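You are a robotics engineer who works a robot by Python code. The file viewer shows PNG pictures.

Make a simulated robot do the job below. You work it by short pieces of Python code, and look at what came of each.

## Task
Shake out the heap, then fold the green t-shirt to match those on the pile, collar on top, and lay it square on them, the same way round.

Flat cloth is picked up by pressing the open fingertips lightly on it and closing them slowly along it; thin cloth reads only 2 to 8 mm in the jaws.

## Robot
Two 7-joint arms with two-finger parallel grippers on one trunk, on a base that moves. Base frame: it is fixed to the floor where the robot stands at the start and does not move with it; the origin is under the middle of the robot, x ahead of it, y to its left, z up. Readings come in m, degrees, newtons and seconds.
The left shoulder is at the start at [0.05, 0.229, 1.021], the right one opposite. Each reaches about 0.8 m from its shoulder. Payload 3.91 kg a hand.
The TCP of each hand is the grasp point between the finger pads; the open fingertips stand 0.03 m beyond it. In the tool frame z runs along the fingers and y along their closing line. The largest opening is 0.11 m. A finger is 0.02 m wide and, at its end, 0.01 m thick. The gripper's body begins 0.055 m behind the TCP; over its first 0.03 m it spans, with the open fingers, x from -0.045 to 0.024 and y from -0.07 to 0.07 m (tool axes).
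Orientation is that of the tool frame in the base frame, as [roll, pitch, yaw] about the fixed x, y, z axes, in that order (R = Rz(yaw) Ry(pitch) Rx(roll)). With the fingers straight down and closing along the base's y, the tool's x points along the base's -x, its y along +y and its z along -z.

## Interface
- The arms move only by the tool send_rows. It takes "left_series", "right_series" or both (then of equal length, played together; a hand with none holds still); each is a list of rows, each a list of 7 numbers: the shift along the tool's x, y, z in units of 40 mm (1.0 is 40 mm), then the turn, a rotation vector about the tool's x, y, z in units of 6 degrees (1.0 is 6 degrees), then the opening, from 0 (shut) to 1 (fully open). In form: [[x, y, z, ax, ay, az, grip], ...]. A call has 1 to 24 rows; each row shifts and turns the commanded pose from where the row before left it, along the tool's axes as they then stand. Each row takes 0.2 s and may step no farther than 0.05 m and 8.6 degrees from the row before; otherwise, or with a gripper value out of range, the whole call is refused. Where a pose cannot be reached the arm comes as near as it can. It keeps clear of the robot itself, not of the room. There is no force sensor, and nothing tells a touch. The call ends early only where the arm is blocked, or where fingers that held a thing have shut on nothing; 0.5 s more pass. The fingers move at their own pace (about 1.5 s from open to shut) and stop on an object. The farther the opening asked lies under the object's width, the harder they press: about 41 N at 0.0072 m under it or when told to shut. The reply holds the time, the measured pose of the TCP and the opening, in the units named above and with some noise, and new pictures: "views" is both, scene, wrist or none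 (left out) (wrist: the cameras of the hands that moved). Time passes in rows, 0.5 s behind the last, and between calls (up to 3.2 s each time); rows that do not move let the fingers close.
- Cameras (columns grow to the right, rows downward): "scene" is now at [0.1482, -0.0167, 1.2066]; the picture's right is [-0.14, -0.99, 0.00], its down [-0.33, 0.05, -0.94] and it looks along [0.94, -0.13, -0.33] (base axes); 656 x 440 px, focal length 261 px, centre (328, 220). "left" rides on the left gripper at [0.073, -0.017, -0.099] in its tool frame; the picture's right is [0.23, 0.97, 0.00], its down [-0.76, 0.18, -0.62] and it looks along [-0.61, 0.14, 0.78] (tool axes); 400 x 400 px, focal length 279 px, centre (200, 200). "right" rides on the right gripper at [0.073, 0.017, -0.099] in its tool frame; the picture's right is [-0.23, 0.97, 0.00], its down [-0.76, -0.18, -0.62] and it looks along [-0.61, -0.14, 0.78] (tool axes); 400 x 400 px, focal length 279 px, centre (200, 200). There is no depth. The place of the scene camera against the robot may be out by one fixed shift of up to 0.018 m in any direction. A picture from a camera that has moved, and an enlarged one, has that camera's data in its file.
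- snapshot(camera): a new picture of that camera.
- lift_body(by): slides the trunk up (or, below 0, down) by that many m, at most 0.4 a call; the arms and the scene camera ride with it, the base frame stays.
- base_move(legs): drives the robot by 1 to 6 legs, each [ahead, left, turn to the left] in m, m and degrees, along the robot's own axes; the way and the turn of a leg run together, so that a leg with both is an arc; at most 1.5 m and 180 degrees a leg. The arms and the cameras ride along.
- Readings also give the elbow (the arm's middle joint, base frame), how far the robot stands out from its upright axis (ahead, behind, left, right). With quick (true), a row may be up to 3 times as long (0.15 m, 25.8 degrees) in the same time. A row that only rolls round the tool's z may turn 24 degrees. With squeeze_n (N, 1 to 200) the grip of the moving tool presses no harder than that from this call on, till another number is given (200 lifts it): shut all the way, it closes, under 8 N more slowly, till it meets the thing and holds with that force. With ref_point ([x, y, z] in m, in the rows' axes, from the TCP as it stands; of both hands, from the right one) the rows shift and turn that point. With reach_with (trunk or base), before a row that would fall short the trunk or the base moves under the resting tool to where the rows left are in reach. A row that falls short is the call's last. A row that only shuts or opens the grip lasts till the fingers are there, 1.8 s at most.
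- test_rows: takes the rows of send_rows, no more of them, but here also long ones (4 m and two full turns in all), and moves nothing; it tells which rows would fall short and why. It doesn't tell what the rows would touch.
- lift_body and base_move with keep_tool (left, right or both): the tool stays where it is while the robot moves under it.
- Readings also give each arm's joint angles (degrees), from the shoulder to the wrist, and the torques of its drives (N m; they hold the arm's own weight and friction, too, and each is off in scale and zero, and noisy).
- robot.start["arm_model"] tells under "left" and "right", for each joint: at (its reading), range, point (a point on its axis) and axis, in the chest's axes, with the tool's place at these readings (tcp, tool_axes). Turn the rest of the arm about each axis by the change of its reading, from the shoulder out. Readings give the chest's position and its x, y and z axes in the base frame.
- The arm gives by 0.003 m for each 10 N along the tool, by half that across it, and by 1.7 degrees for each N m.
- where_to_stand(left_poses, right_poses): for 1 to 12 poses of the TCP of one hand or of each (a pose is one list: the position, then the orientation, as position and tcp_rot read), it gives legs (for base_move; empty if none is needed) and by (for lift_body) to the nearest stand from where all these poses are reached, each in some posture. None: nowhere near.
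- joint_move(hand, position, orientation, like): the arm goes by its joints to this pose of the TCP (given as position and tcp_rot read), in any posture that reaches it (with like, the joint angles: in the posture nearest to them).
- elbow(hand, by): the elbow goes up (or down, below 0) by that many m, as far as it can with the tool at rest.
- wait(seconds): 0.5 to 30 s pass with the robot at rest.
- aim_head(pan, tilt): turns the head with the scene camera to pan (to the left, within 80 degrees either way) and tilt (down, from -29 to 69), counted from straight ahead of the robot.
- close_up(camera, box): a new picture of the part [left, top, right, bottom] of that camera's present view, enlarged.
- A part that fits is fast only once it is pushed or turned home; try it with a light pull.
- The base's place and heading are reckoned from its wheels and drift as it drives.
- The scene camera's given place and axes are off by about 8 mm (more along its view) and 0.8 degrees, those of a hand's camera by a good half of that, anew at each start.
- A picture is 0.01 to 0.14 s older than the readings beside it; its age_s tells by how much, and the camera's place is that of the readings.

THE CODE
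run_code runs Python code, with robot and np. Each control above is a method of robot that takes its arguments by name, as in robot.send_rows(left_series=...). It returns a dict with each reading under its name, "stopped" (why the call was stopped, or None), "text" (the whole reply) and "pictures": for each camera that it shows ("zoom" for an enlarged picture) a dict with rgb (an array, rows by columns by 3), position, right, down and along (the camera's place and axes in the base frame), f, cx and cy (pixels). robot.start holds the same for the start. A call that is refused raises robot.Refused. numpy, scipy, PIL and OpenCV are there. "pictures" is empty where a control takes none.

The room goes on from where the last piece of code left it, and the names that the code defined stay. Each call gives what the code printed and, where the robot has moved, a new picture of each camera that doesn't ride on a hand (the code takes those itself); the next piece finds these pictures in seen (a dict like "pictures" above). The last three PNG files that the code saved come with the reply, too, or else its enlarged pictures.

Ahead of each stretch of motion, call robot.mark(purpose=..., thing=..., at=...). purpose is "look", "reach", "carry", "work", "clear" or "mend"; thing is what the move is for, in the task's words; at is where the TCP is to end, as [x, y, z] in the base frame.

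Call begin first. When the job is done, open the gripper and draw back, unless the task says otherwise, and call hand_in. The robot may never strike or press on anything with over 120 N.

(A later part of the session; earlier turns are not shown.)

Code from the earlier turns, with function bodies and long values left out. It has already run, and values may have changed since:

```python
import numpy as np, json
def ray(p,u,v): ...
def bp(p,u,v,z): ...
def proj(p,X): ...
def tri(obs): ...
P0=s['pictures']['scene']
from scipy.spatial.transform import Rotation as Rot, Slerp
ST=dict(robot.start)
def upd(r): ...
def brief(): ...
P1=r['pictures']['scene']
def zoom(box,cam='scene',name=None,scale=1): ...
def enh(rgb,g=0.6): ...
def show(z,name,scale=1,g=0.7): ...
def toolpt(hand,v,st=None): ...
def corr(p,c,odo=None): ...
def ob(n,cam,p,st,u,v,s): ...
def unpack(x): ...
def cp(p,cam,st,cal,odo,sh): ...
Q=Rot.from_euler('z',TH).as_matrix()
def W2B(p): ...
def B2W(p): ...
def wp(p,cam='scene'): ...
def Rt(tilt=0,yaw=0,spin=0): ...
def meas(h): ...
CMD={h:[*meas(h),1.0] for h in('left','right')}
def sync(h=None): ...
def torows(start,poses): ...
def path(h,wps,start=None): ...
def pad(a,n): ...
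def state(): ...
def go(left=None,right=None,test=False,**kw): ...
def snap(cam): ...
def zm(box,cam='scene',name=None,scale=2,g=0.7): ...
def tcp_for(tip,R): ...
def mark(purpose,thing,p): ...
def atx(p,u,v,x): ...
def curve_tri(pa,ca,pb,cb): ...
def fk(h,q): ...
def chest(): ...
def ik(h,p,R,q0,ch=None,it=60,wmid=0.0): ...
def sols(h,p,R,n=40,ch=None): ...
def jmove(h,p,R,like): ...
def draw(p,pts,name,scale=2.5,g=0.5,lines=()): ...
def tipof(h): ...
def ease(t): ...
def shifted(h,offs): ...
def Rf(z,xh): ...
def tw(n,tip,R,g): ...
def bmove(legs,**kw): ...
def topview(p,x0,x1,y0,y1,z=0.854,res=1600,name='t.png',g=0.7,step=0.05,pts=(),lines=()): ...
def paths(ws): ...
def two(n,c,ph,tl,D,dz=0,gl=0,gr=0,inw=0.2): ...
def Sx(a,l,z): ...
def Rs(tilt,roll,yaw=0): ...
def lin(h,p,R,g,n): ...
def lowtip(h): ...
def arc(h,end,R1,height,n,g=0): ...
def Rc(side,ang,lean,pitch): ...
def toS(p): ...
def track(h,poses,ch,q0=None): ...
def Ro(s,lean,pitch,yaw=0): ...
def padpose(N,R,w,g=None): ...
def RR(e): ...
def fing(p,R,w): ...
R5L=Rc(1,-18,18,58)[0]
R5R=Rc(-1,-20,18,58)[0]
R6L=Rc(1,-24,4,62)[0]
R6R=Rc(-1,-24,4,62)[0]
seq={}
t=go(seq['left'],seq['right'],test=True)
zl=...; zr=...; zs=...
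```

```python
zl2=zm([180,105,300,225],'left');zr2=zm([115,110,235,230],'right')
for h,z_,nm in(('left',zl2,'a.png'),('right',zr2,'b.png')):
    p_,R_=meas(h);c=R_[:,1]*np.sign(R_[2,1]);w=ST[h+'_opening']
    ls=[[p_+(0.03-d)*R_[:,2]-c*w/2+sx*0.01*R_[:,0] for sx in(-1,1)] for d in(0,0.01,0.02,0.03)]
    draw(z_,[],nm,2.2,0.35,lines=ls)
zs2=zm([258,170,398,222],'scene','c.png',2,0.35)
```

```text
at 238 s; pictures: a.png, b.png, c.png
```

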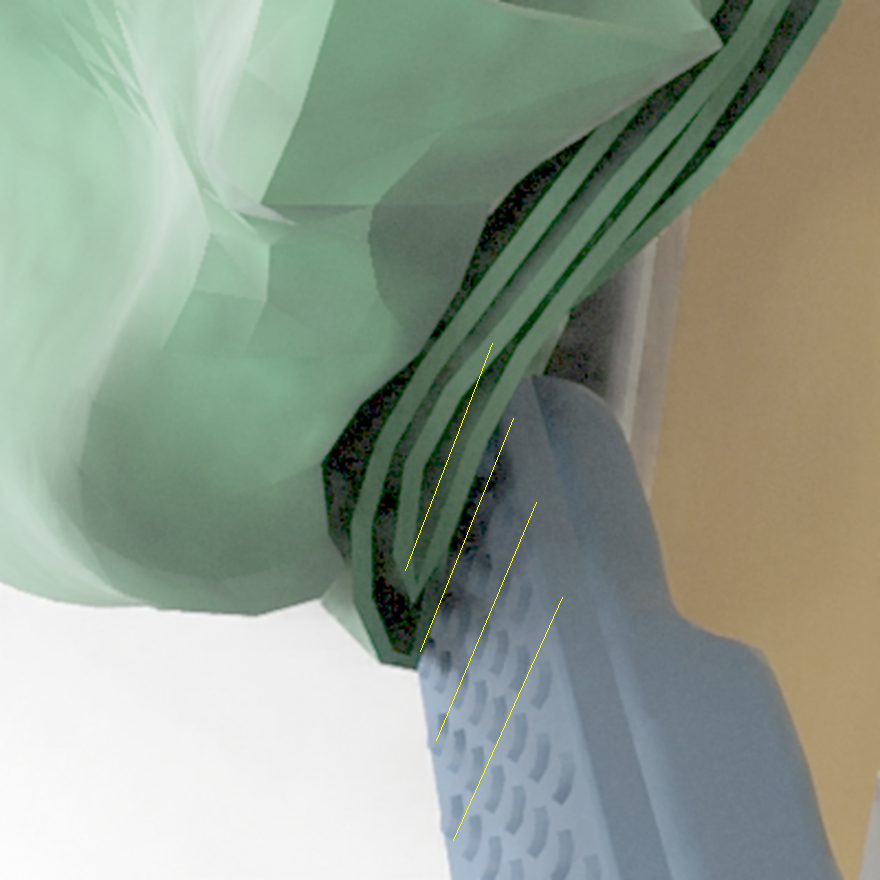

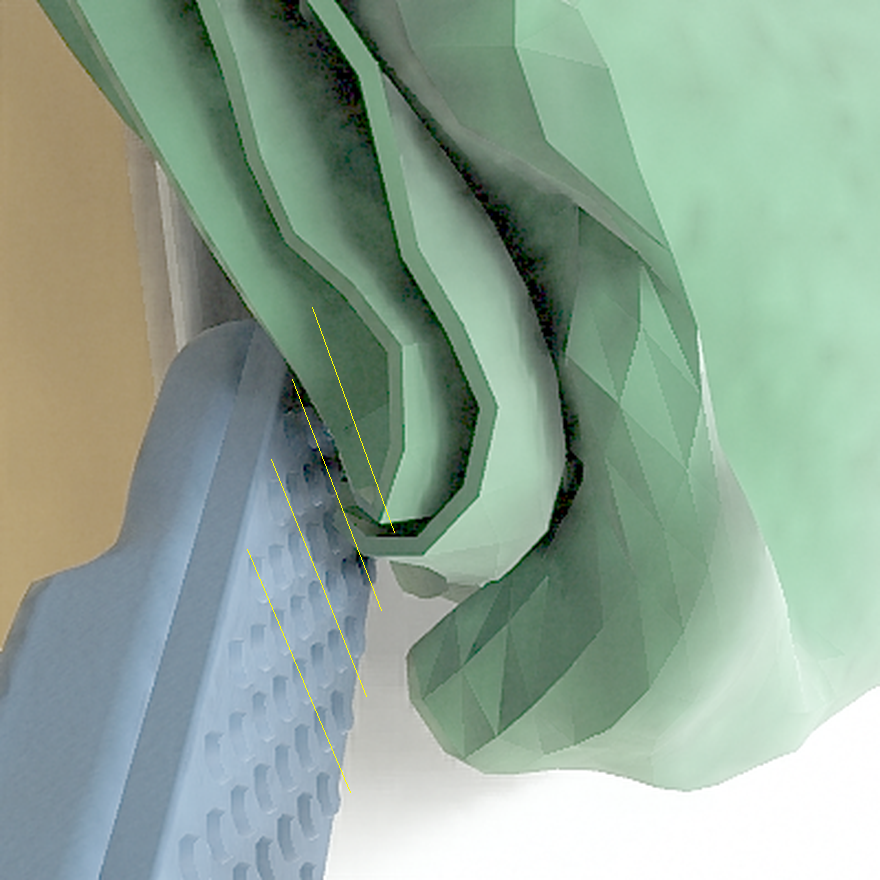

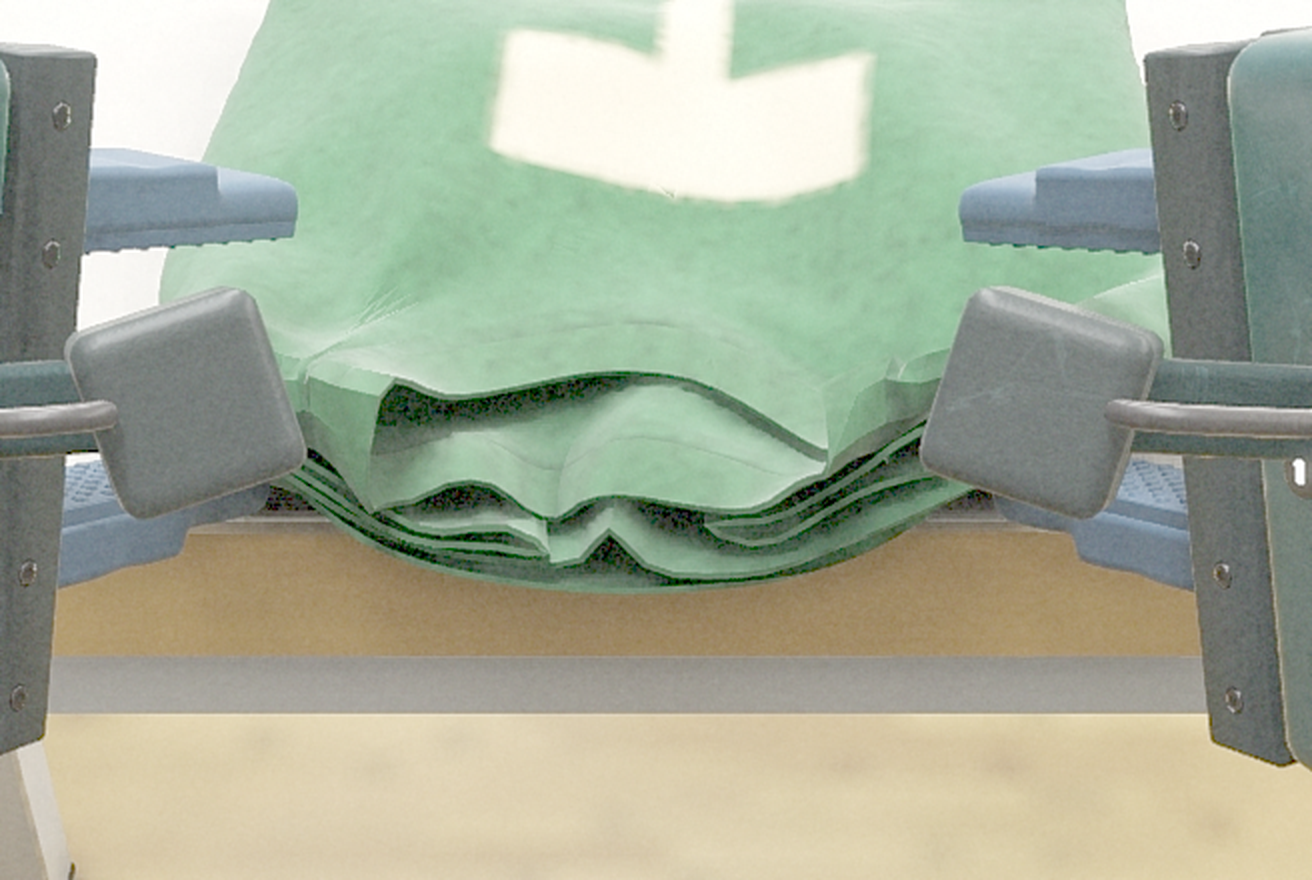

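```python
seq={}
for h,s,y,dz,R1 in(('left',1,0.069,0,R6L),('right',-1,-0.084,0.0035,R6R)):
    b=padpose([0.327,y-s*0.001,0.863+dz],R1,0.006,0)
    w=lin(h,b[0],R1,0,5);seq[h]=w+[w[-1]]*3
go(seq['left'],seq['right']);state()
zs=zm([252,128,402,232],'scene','c.png',1.6,0.5)
zl2=zm([130,70,290,230],'left','a.png',2,0.4);zr2=zm([110,70,270,230],'right','b.png',2,0.4)
```

```text
left pos [0.3048 0.0786 0.8789] err [ 0.3 -0.7 -0.8] rot err 0.2 open 0.0076 q [77.1, 49.4, -86.8, 126.7, -156.5, 56.4, -15.9] elbow [0.0704 0.4416 0.9729]
right pos [ 0.3049 -0.0947  0.8824] err [ 0.4 -0.4 -0.8] rot err 0.3 open 0.0076 q [79.8, 48.1, -88.9, 125.9, -155.9, 55.8, -15.0] elbow [ 0.0695 -0.4565  0.9811]
t 239.8 stopped None chest [-0.1953 -0.0076  1.0206] head -0.3277088961502468 out [0.53, 0.3, 0.51, 0.5]
at 240 s; pictures: scene, c.png, a.png, b.png
```

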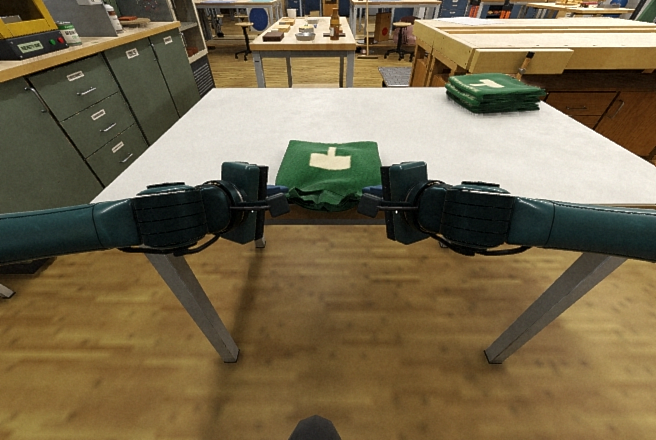

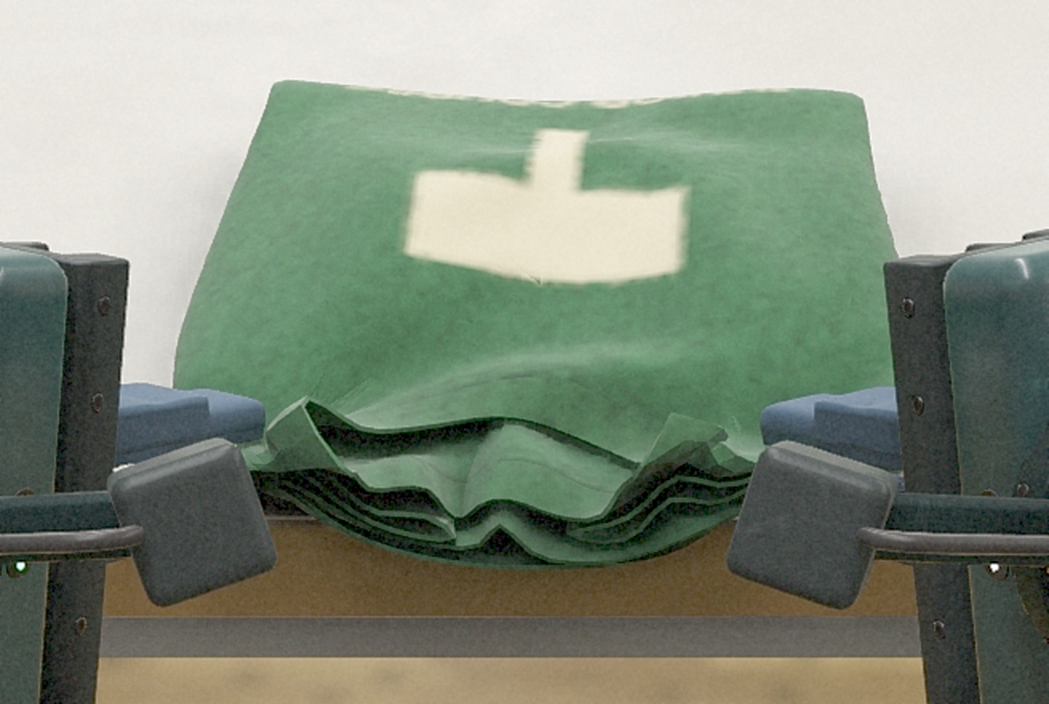

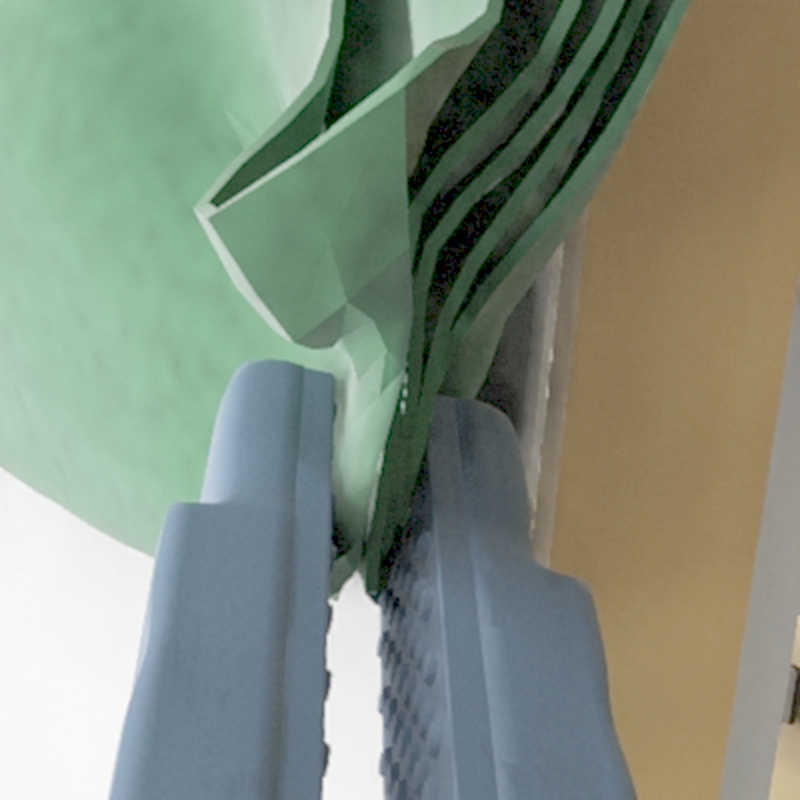

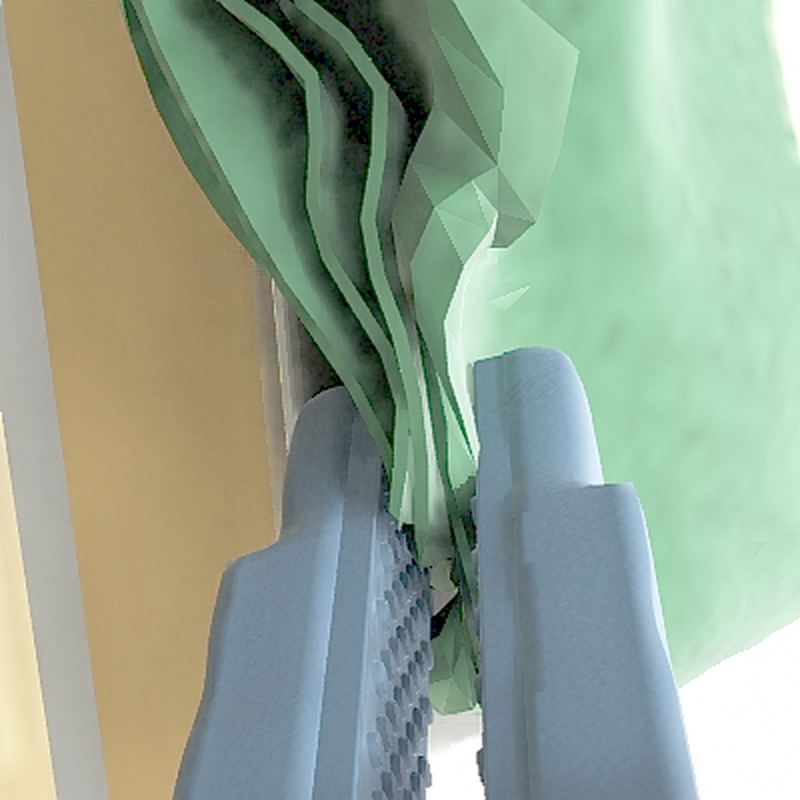

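```python
R7L=Rc(1,2,24,42)[0];R7R=Rc(-1,4,24,42)[0]
mark('carry','folded green t-shirt',np.array([0.36,0.08,1.19]))
r=upd(robot.lift_body(by=0.14));sync();state()
wl=path('left',[tw(5,(0.365,0.070,1.08),Rc(1,-8,16,50)[0],0),tw(6,(0.385,0.071,1.17),R7L,0)])
wr=path('right',[tw(5,(0.365,-0.085,1.083),Rc(-1,-7,16,50)[0],0),tw(6,(0.385,-0.086,1.173),R7R,0)])
t=go(wl,wr,test=True)
if 'every row' in t['text']:
    go(wl,wr);state()
    zs=snap('scene');show(zs,'c.png',2,0.6)
    zl=snap('left');zr=snap('right');show(zl,'a.png',2.2,0.5);show(zr,'b.png',2.2,0.5)
```

```text
left pos [0.3052 0.0784 1.0183] err [0. 0. 0.] rot err 0.0 open 0.0076 q [78.0, 49.4, -87.6, 126.6, -156.4, 56.2, -15.4] elbow [0.0711 0.4414 1.115 ]
right pos [ 0.3053 -0.095   1.0215] err [0. 0. 0.] rot err 0.0 open 0.0076 q [81.1, 48.1, -90.3, 125.9, -155.9, 55.4, -14.1] elbow [ 0.0693 -0.4566  1.125 ]
t 242.0 stopped None chest [-0.195  -0.0076  1.1596] head -0.3277088961502468 out [0.53, 0.3, 0.51, 0.5]
every row is in reach
left pos [0.3642 0.0805 1.1906] err [-0.4  1.1  0.2] rot err 0.2 open 0.0076 q [98.7, 36.0, -71.7, 100.9, -111.2, 77.1, -12.3] elbow [0.1166 0.3854 1.206 ]
right pos [ 0.3638 -0.0939  1.1946] err [-0.6 -0.2  1.2] rot err 0.3 open 0.0076 q [101.1, 34.1, -74.3, 99.8, -111.0, 76.5, -9.9] elbow [ 0.1131 -0.3978  1.2171]
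t 244.8 stopped None chest [-0.195  -0.0076  1.1601] head -0.3277088961502468 out [0.59, 0.3, 0.47, 0.45]
at 246 s; pictures: scene, c.png, a.png, b.png
```

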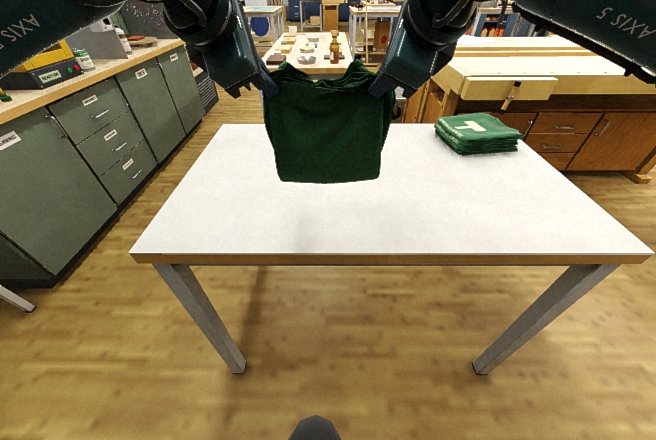

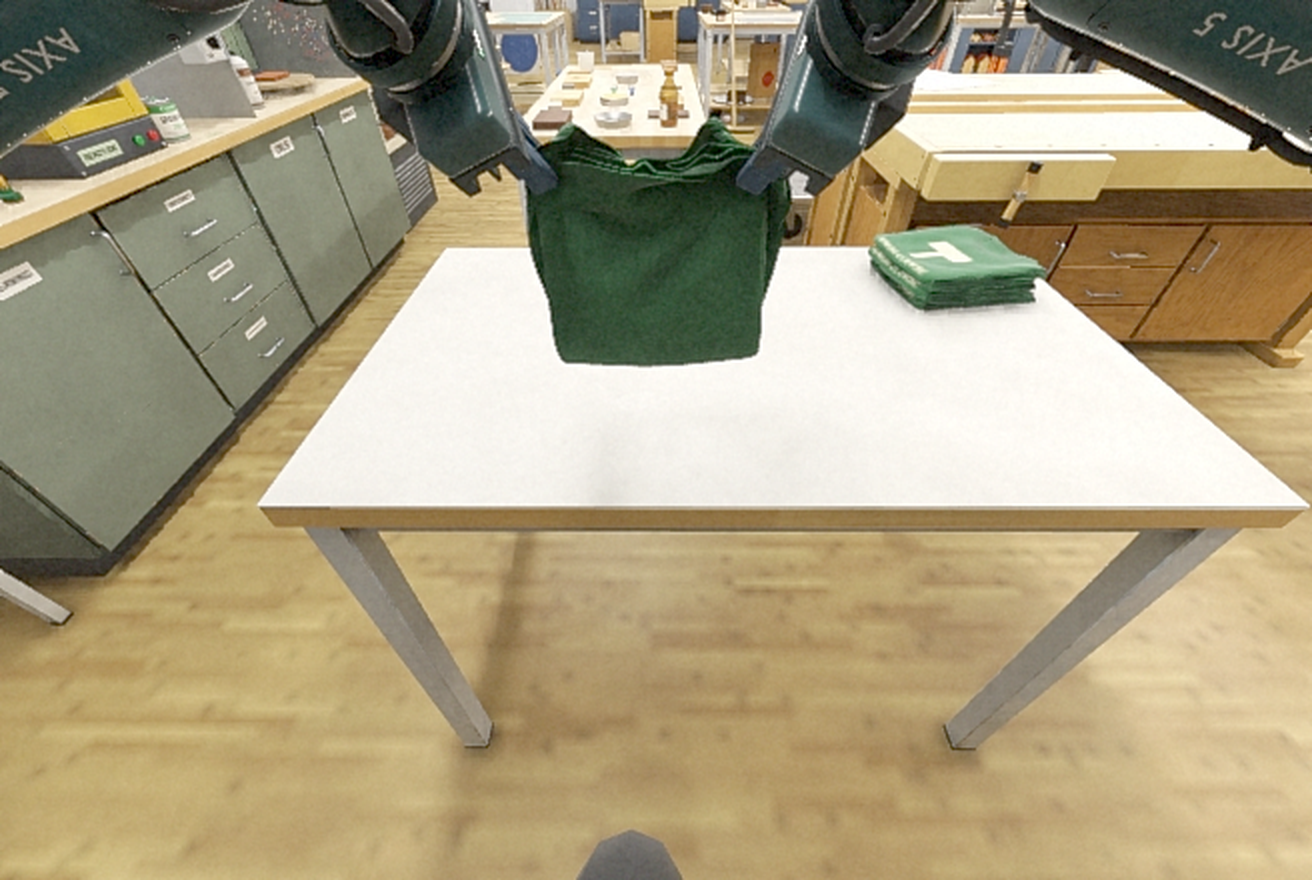

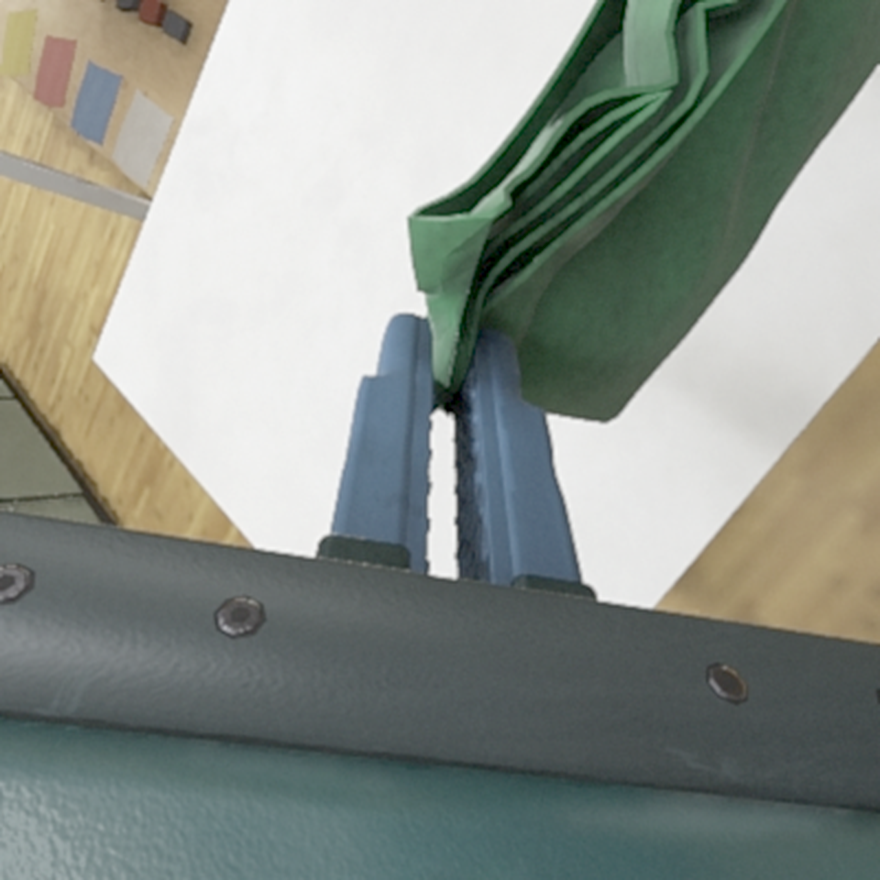

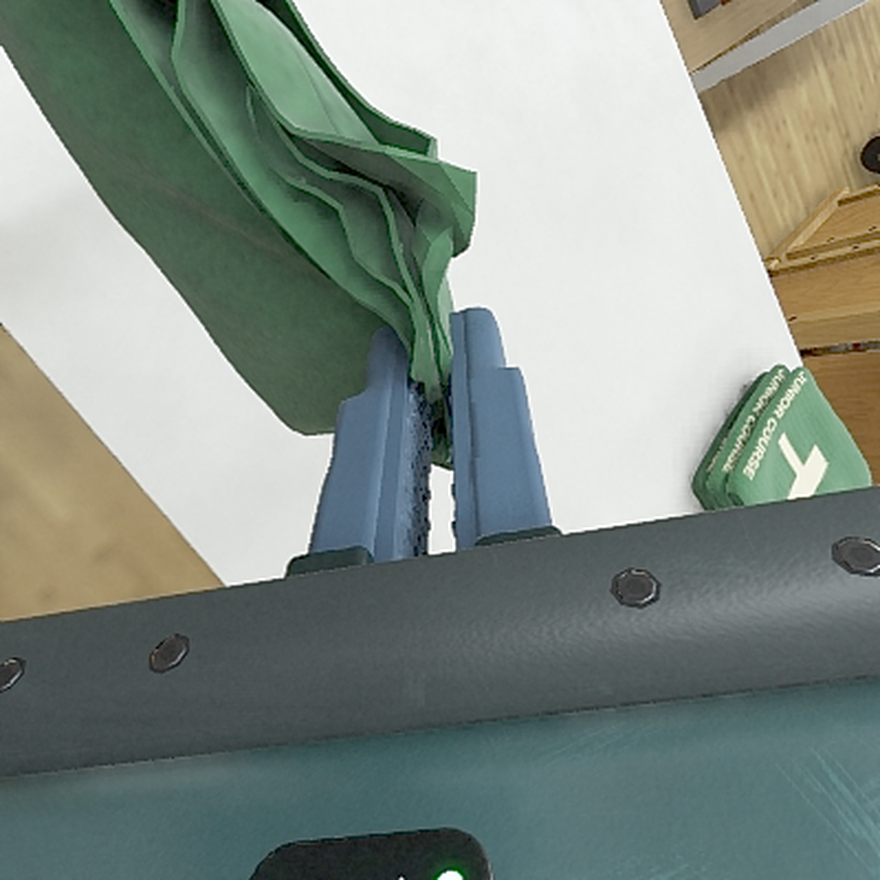

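```python
print('bench foot',bp(zs,1150/2,341/2,0),bp(zs,1290/2,366/2,0),bp(zs,1250/2,341/2,0))
for k in ['P0','P1','P2','P','S','Za','Zb','Zc','Zp2']:
    v=globals()[k];print(k,v['rgb'].shape,np.round(v['position'],2),np.round(v['along'],2),round(v['f']))
zs2=zm([250,50,410,195],'scene','c.png',2,0.35)
```

```text
bench foot [ 2.0048 -2.2553  0.    ] [ 1.8037 -2.7123  0.    ] [ 2.0022 -2.7068  0.    ]
P0 (440, 656, 3) [ 0.15 -0.02  1.21] [ 0.94 -0.13 -0.33] 261
P1 (440, 656, 3) [0.12 0.   1.38] [ 0.57  0.   -0.82] 261
P2 (440, 656, 3) [ 0.35 -0.16  1.38] [ 0.57  0.06 -0.82] 261
P (400, 400, 3) [ 0.55 -0.29  1.53] [ 0.62 -0.07 -0.78] 279
S (440, 656, 3) [ 0.04 -0.01  1.29] [ 0.74  0.01 -0.68] 261
Za (440, 656, 3) [0.12 0.   1.38] [ 0.57  0.   -0.82] 1553
Zb (440, 656, 3) [0.12 0.   1.38] [ 0.57  0.   -0.82] 1553
Zc (440, 656, 3) [ 0.35 -0.16  1.38] [ 0.57  0.06 -0.82] 1298
Zp2 (440, 656, 3) [ 0.35 -0.16  1.38] [ 0.57  0.06 -0.82] 1428
at 246 s; pictures: c.png
```

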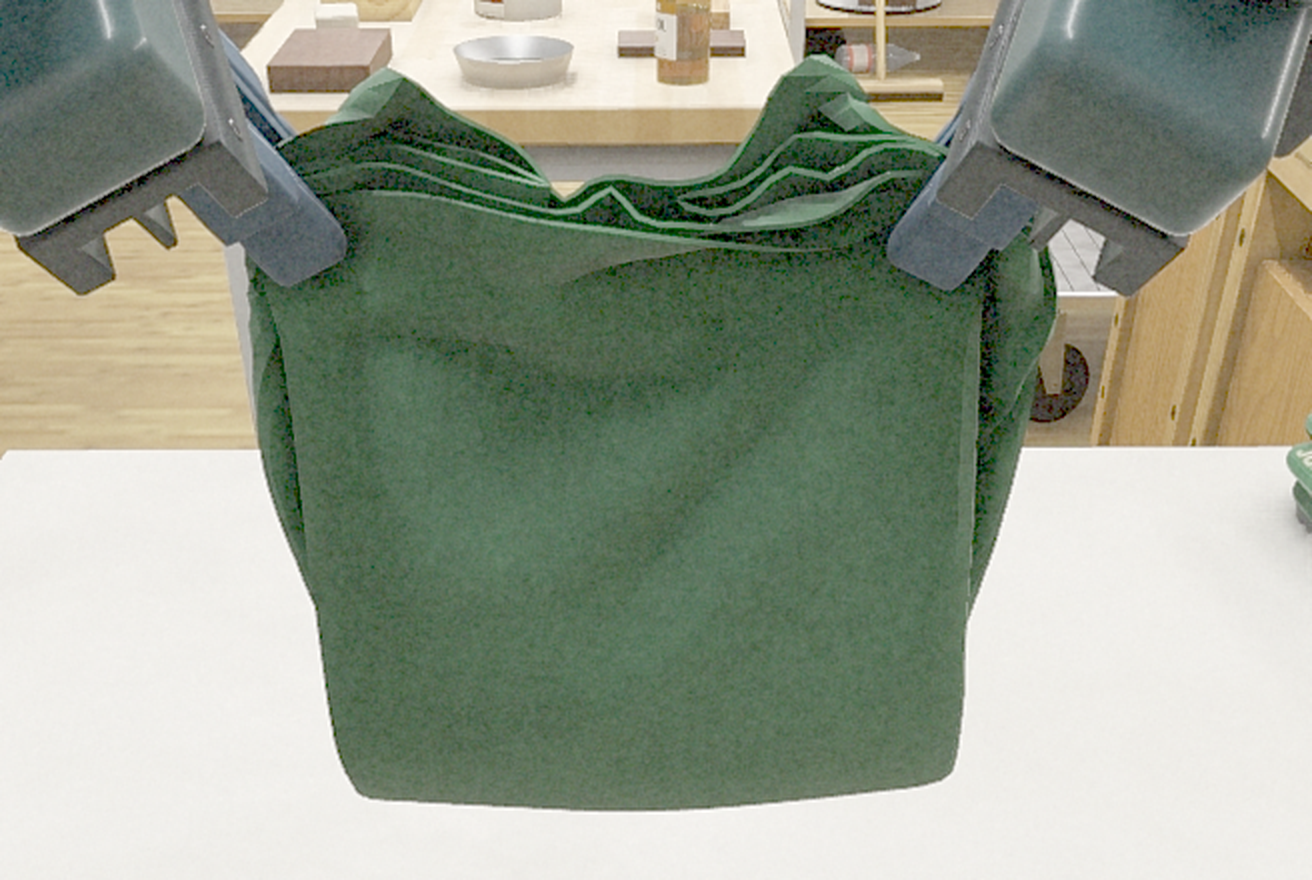

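```python
mark('look','floor on the way to the pile',CMD['left'][0])
r=upd(robot.aim_head(pan=-72,tilt=45))
pv=wp(r['pictures']['scene'],'scene')
cen=np.array([0.50,-0.56]);pts=[np.array([-0.195,y,0]) for y in np.linspace(0,-0.56,4)]+[np.array([cen[0]-0.695*np.cos(a),cen[1]-0.695*np.sin(a),0]) for a in np.linspace(0,np.pi/2,8)]+[np.array([0.974,-1.114,0])]
out=[np.array([-0.545,y,0]) for y in np.linspace(-0.3,-0.56,3)]+[np.array([cen[0]-1.045*np.cos(a),cen[1]-1.045*np.sin(a),0]) for a in np.linspace(0,np.pi/2,8)]+[np.array([1.1,-1.5,0]),np.array([1.45,-1.1,0])]
draw(pv,[],'a.png',2,0.7,lines=[pts,out])
```

```text
at 247 s; pictures: scene, a.png
```

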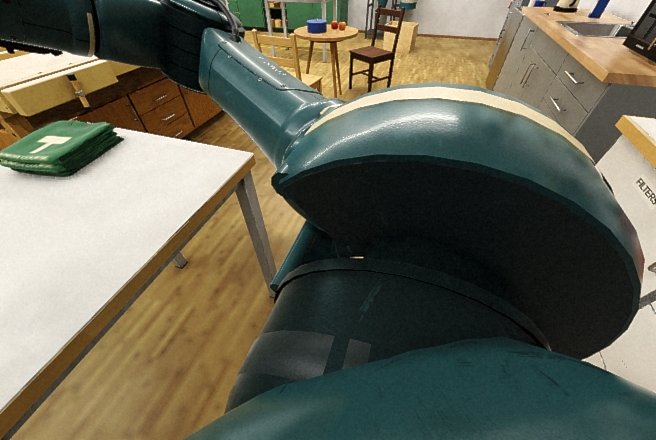

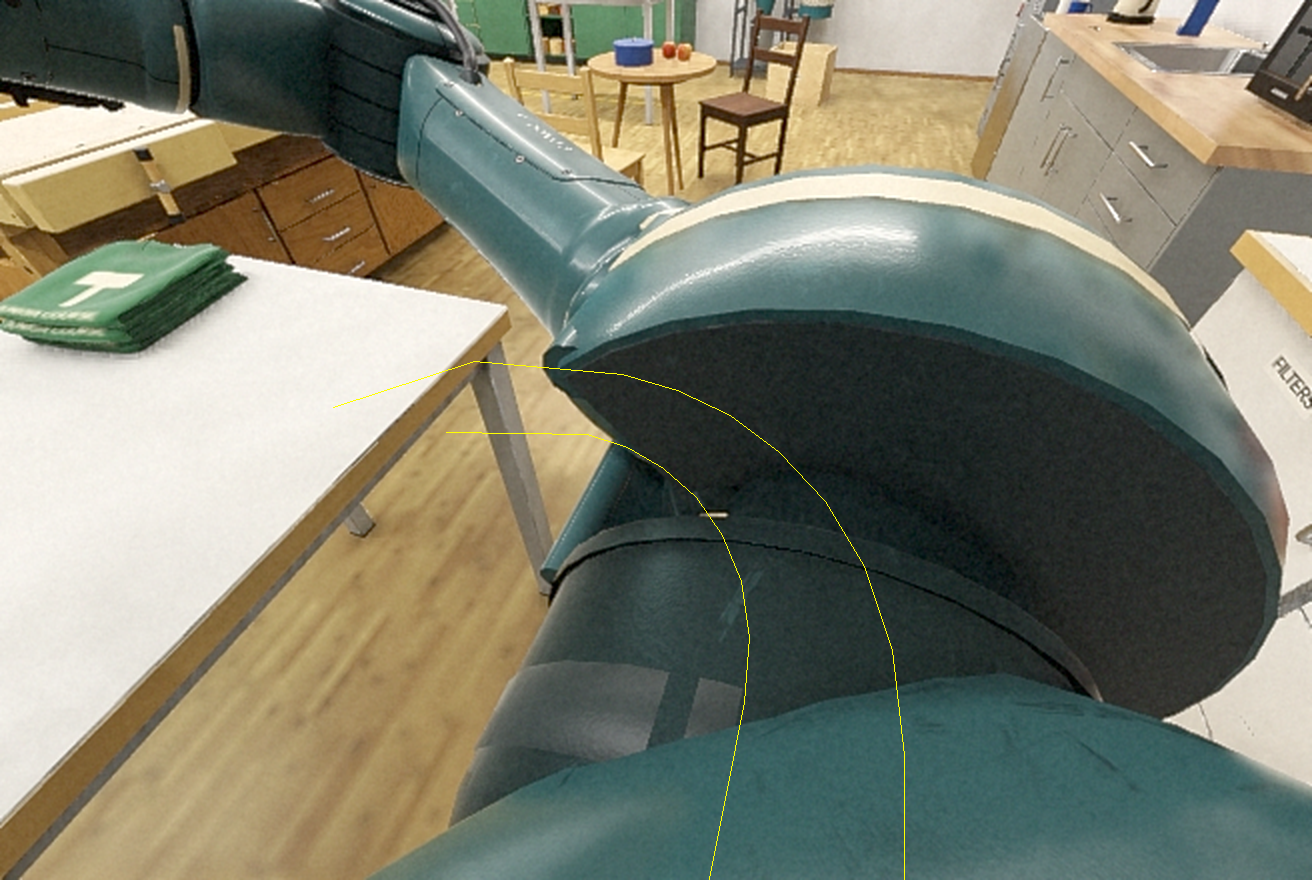

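```python
print('counter corner',bp(pv,1245/2,232/2,0.9),bp(pv,1311/2,300/2,0.9),'sink counter',bp(pv,1215/2,148/2,0.9),'chair',bp(pv,700/2,176/2,0), 'table corner',bp(pv,507/2,306/2,0.85))
P1w=wp(P1,'scene');P0w=wp(P0,'scene')
draw(P1w,[],'a.png',2,0.7,lines=[[q for q in pts if q[0]>-0.3],[q for q in out if q[0]>-0.3]])
draw(P0w,[],'b.png',2,0.7,lines=[[q for q in pts if q[0]>0.3],[q for q in out if q[0]>0.3]])
r=robot.where_to_stand(left_poses=[[float(a) for a in W2B(np.array([0.81,-0.66,0.94]))]+[float(a) for a in Rot.from_matrix(Q@Rot.from_euler('z',100.5,degrees=True).as_matrix()@R6L).as_euler('xyz',degrees=True)]],right_poses=[[float(a) for a in W2B(np.array([0.965,-0.63,0.94]))]+[float(a) for a in Rot.from_matrix(Q@Rot.from_euler('z',100.5,degrees=True).as_matrix()@R6R).as_euler('xyz',degrees=True)]])
print(r['text'])
```

```text
counter corner [-0.805 -1.237  0.9  ] [-0.7983 -1.0079  0.9   ] sink counter [-0.9277 -1.7291  0.9   ] chair [ 0.7589 -3.7808  0.    ] table corner [ 0.3153 -0.7243  0.85  ]
legs: [[0.825, -0.9, 0.0], [0.0, 0.0, 30.0]]
by: -0.2
at 247 s; pictures: scene, a.png, b.png
```

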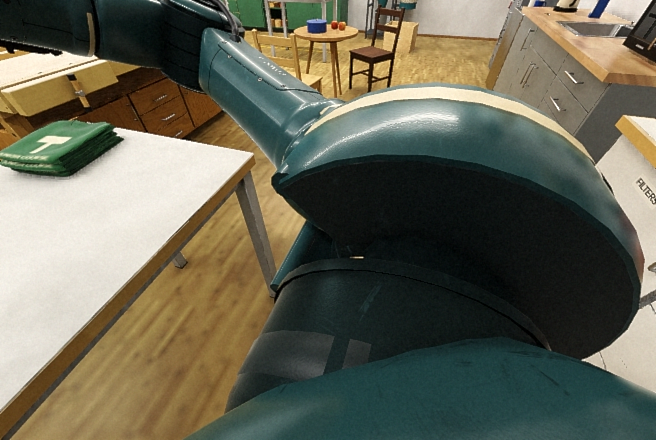

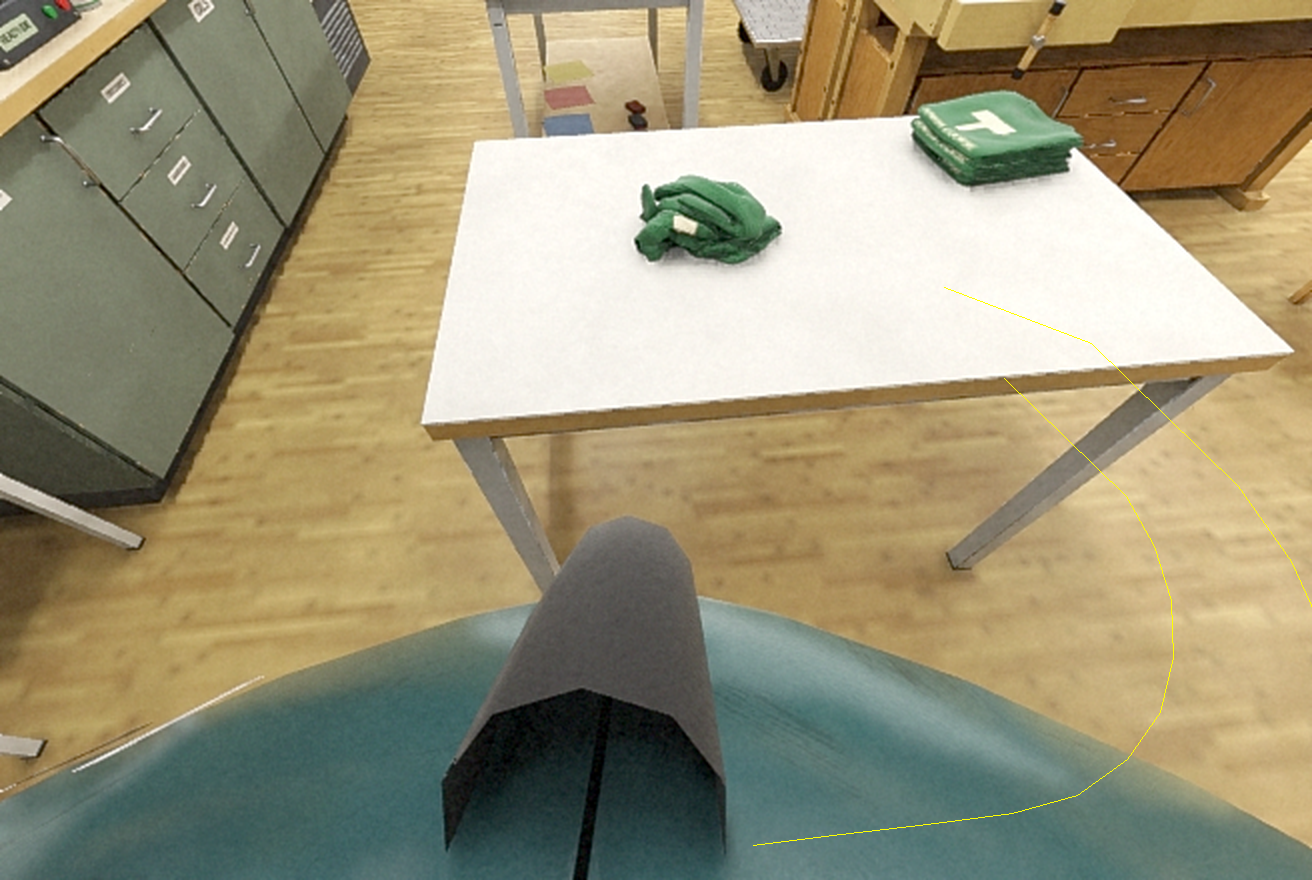

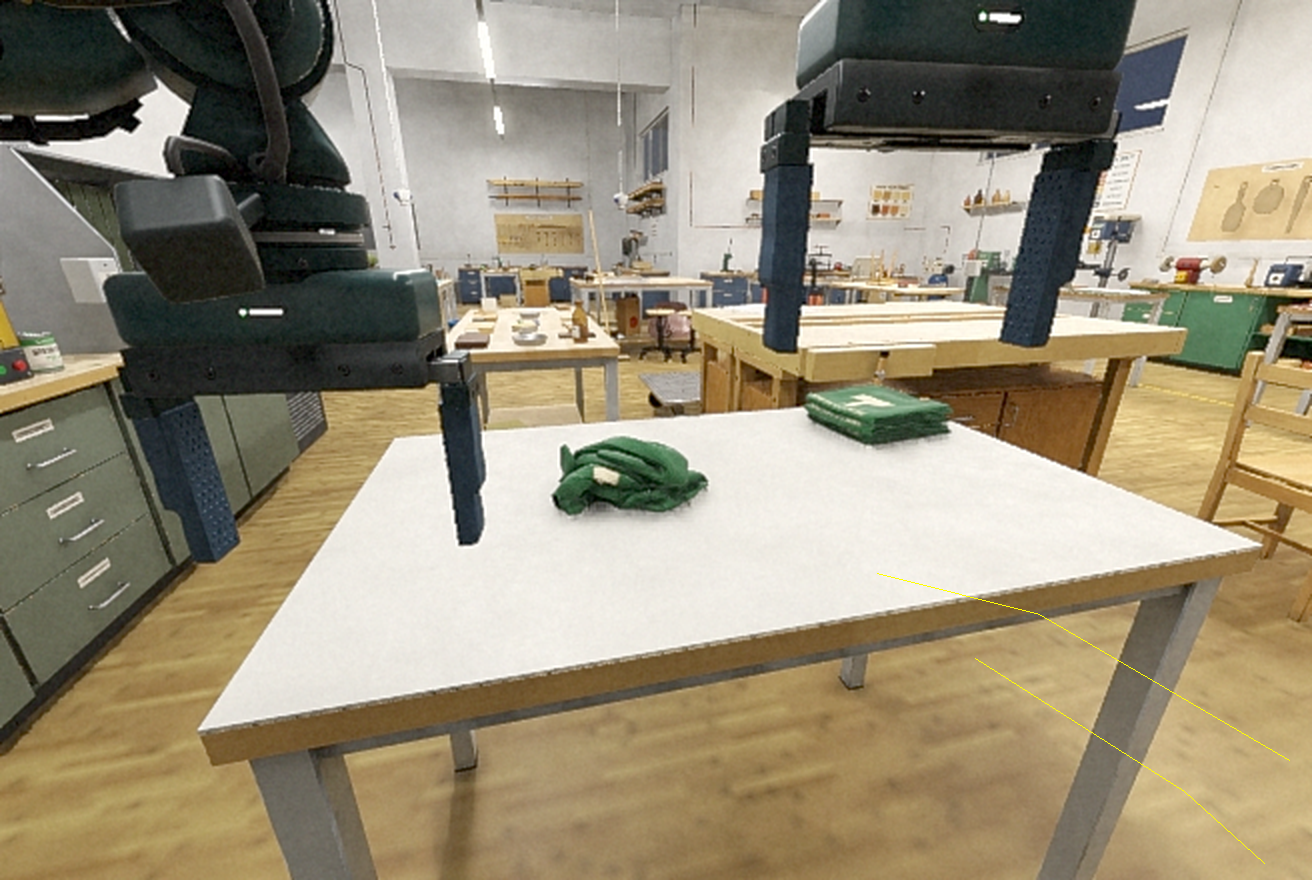

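```python
mark('carry','folded green t-shirt',np.array([0.80,-0.55,1.19]))
upd(robot.aim_head(pan=0,tilt=45))
r=bmove([[0.063,-0.60,0],[0,-0.997,90]]);state()
zs=snap('scene');show(zs,'c.png',2,0.6)
```

```text
left pos [ 0.4431 -0.7278  1.1904] err [0. 0. 0.] rot err 0.0 open 0.0076 q [98.6, 36.1, -71.6, 100.9, -111.0, 76.8, -12.3] elbow [ 0.1239 -0.9593  1.2051]
right pos [ 0.6173 -0.738   1.1942] err [0. 0. 0.] rot err 0.0 open 0.0072 q [101.1, 34.2, -74.3, 99.9, -111.1, 76.5, -9.8] elbow [ 0.9067 -1.0048  1.2169]
t 263.6 stopped None chest [ 0.501  -1.2909  1.1601] head 86.37229110384975 out [0.59, 0.3, 0.47, 0.45]
at 264 s; pictures: scene, c.png
```

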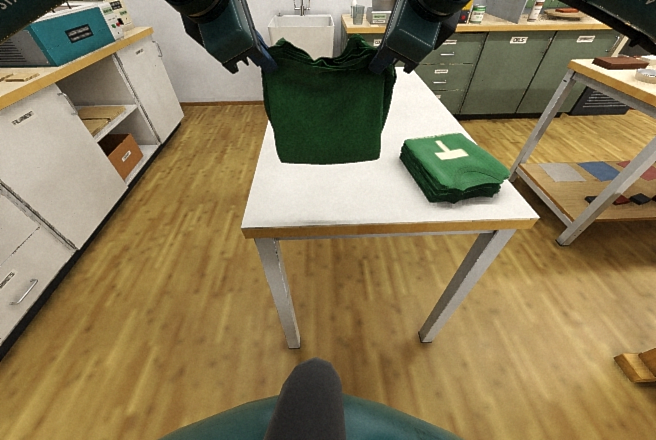

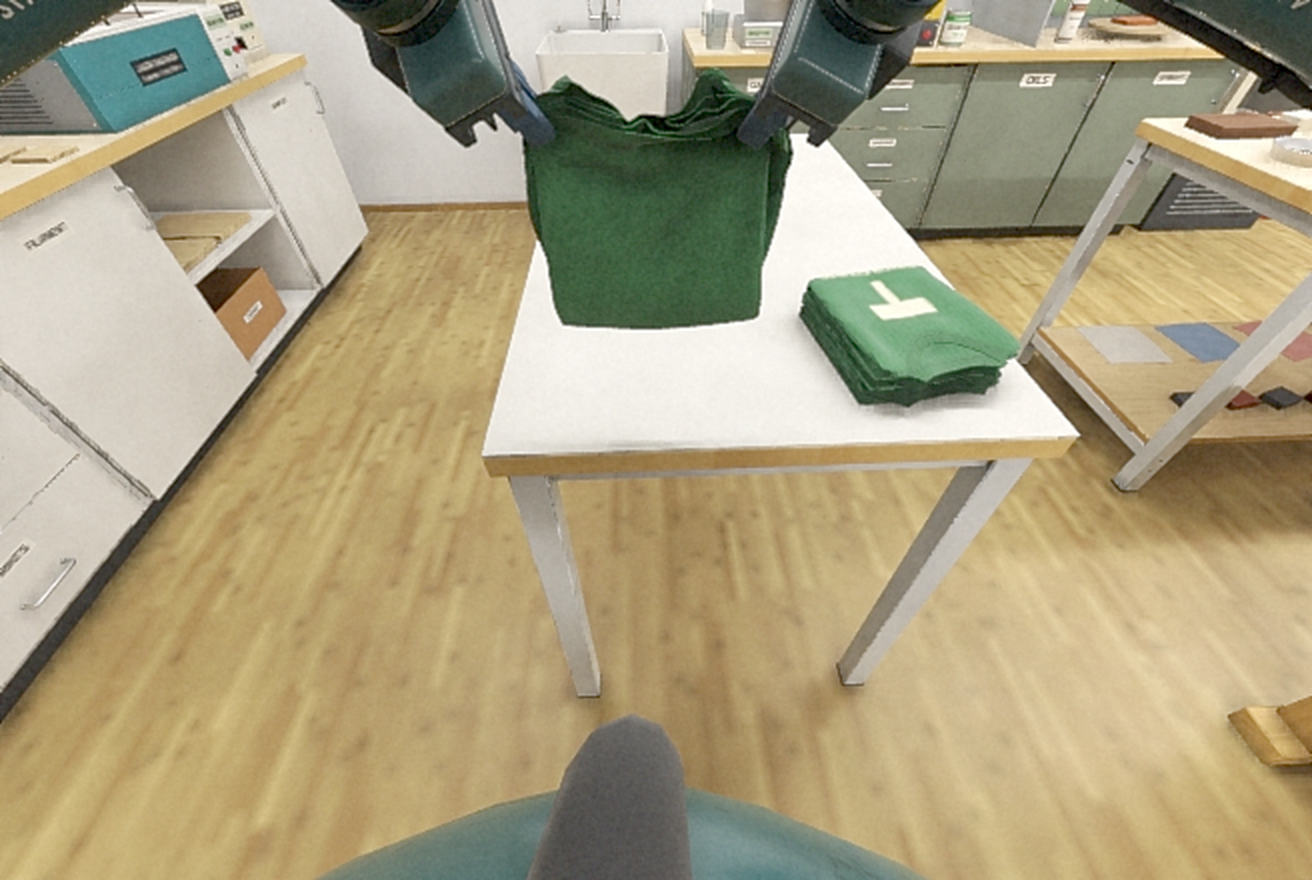

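```python
print('table corners',bp(zs,483/2,457/2,0.849),bp(zs,1079/2,437/2,0.849))
zp=zm([388,120,520,212],'scene','a.png',2,0.6)
topview(zp,0.70,1.04,-0.74,-0.36,z=0.903,res=2400,name='b.png',g=0.6,step=0.02)
zr=snap('right');show(zr,'c.png',2.2,0.6)
```

```text
table corners [ 0.332 -0.748  0.849] [ 1.0281 -0.7567  0.849 ]
at 265 s; pictures: a.png, b.png, c.png
```

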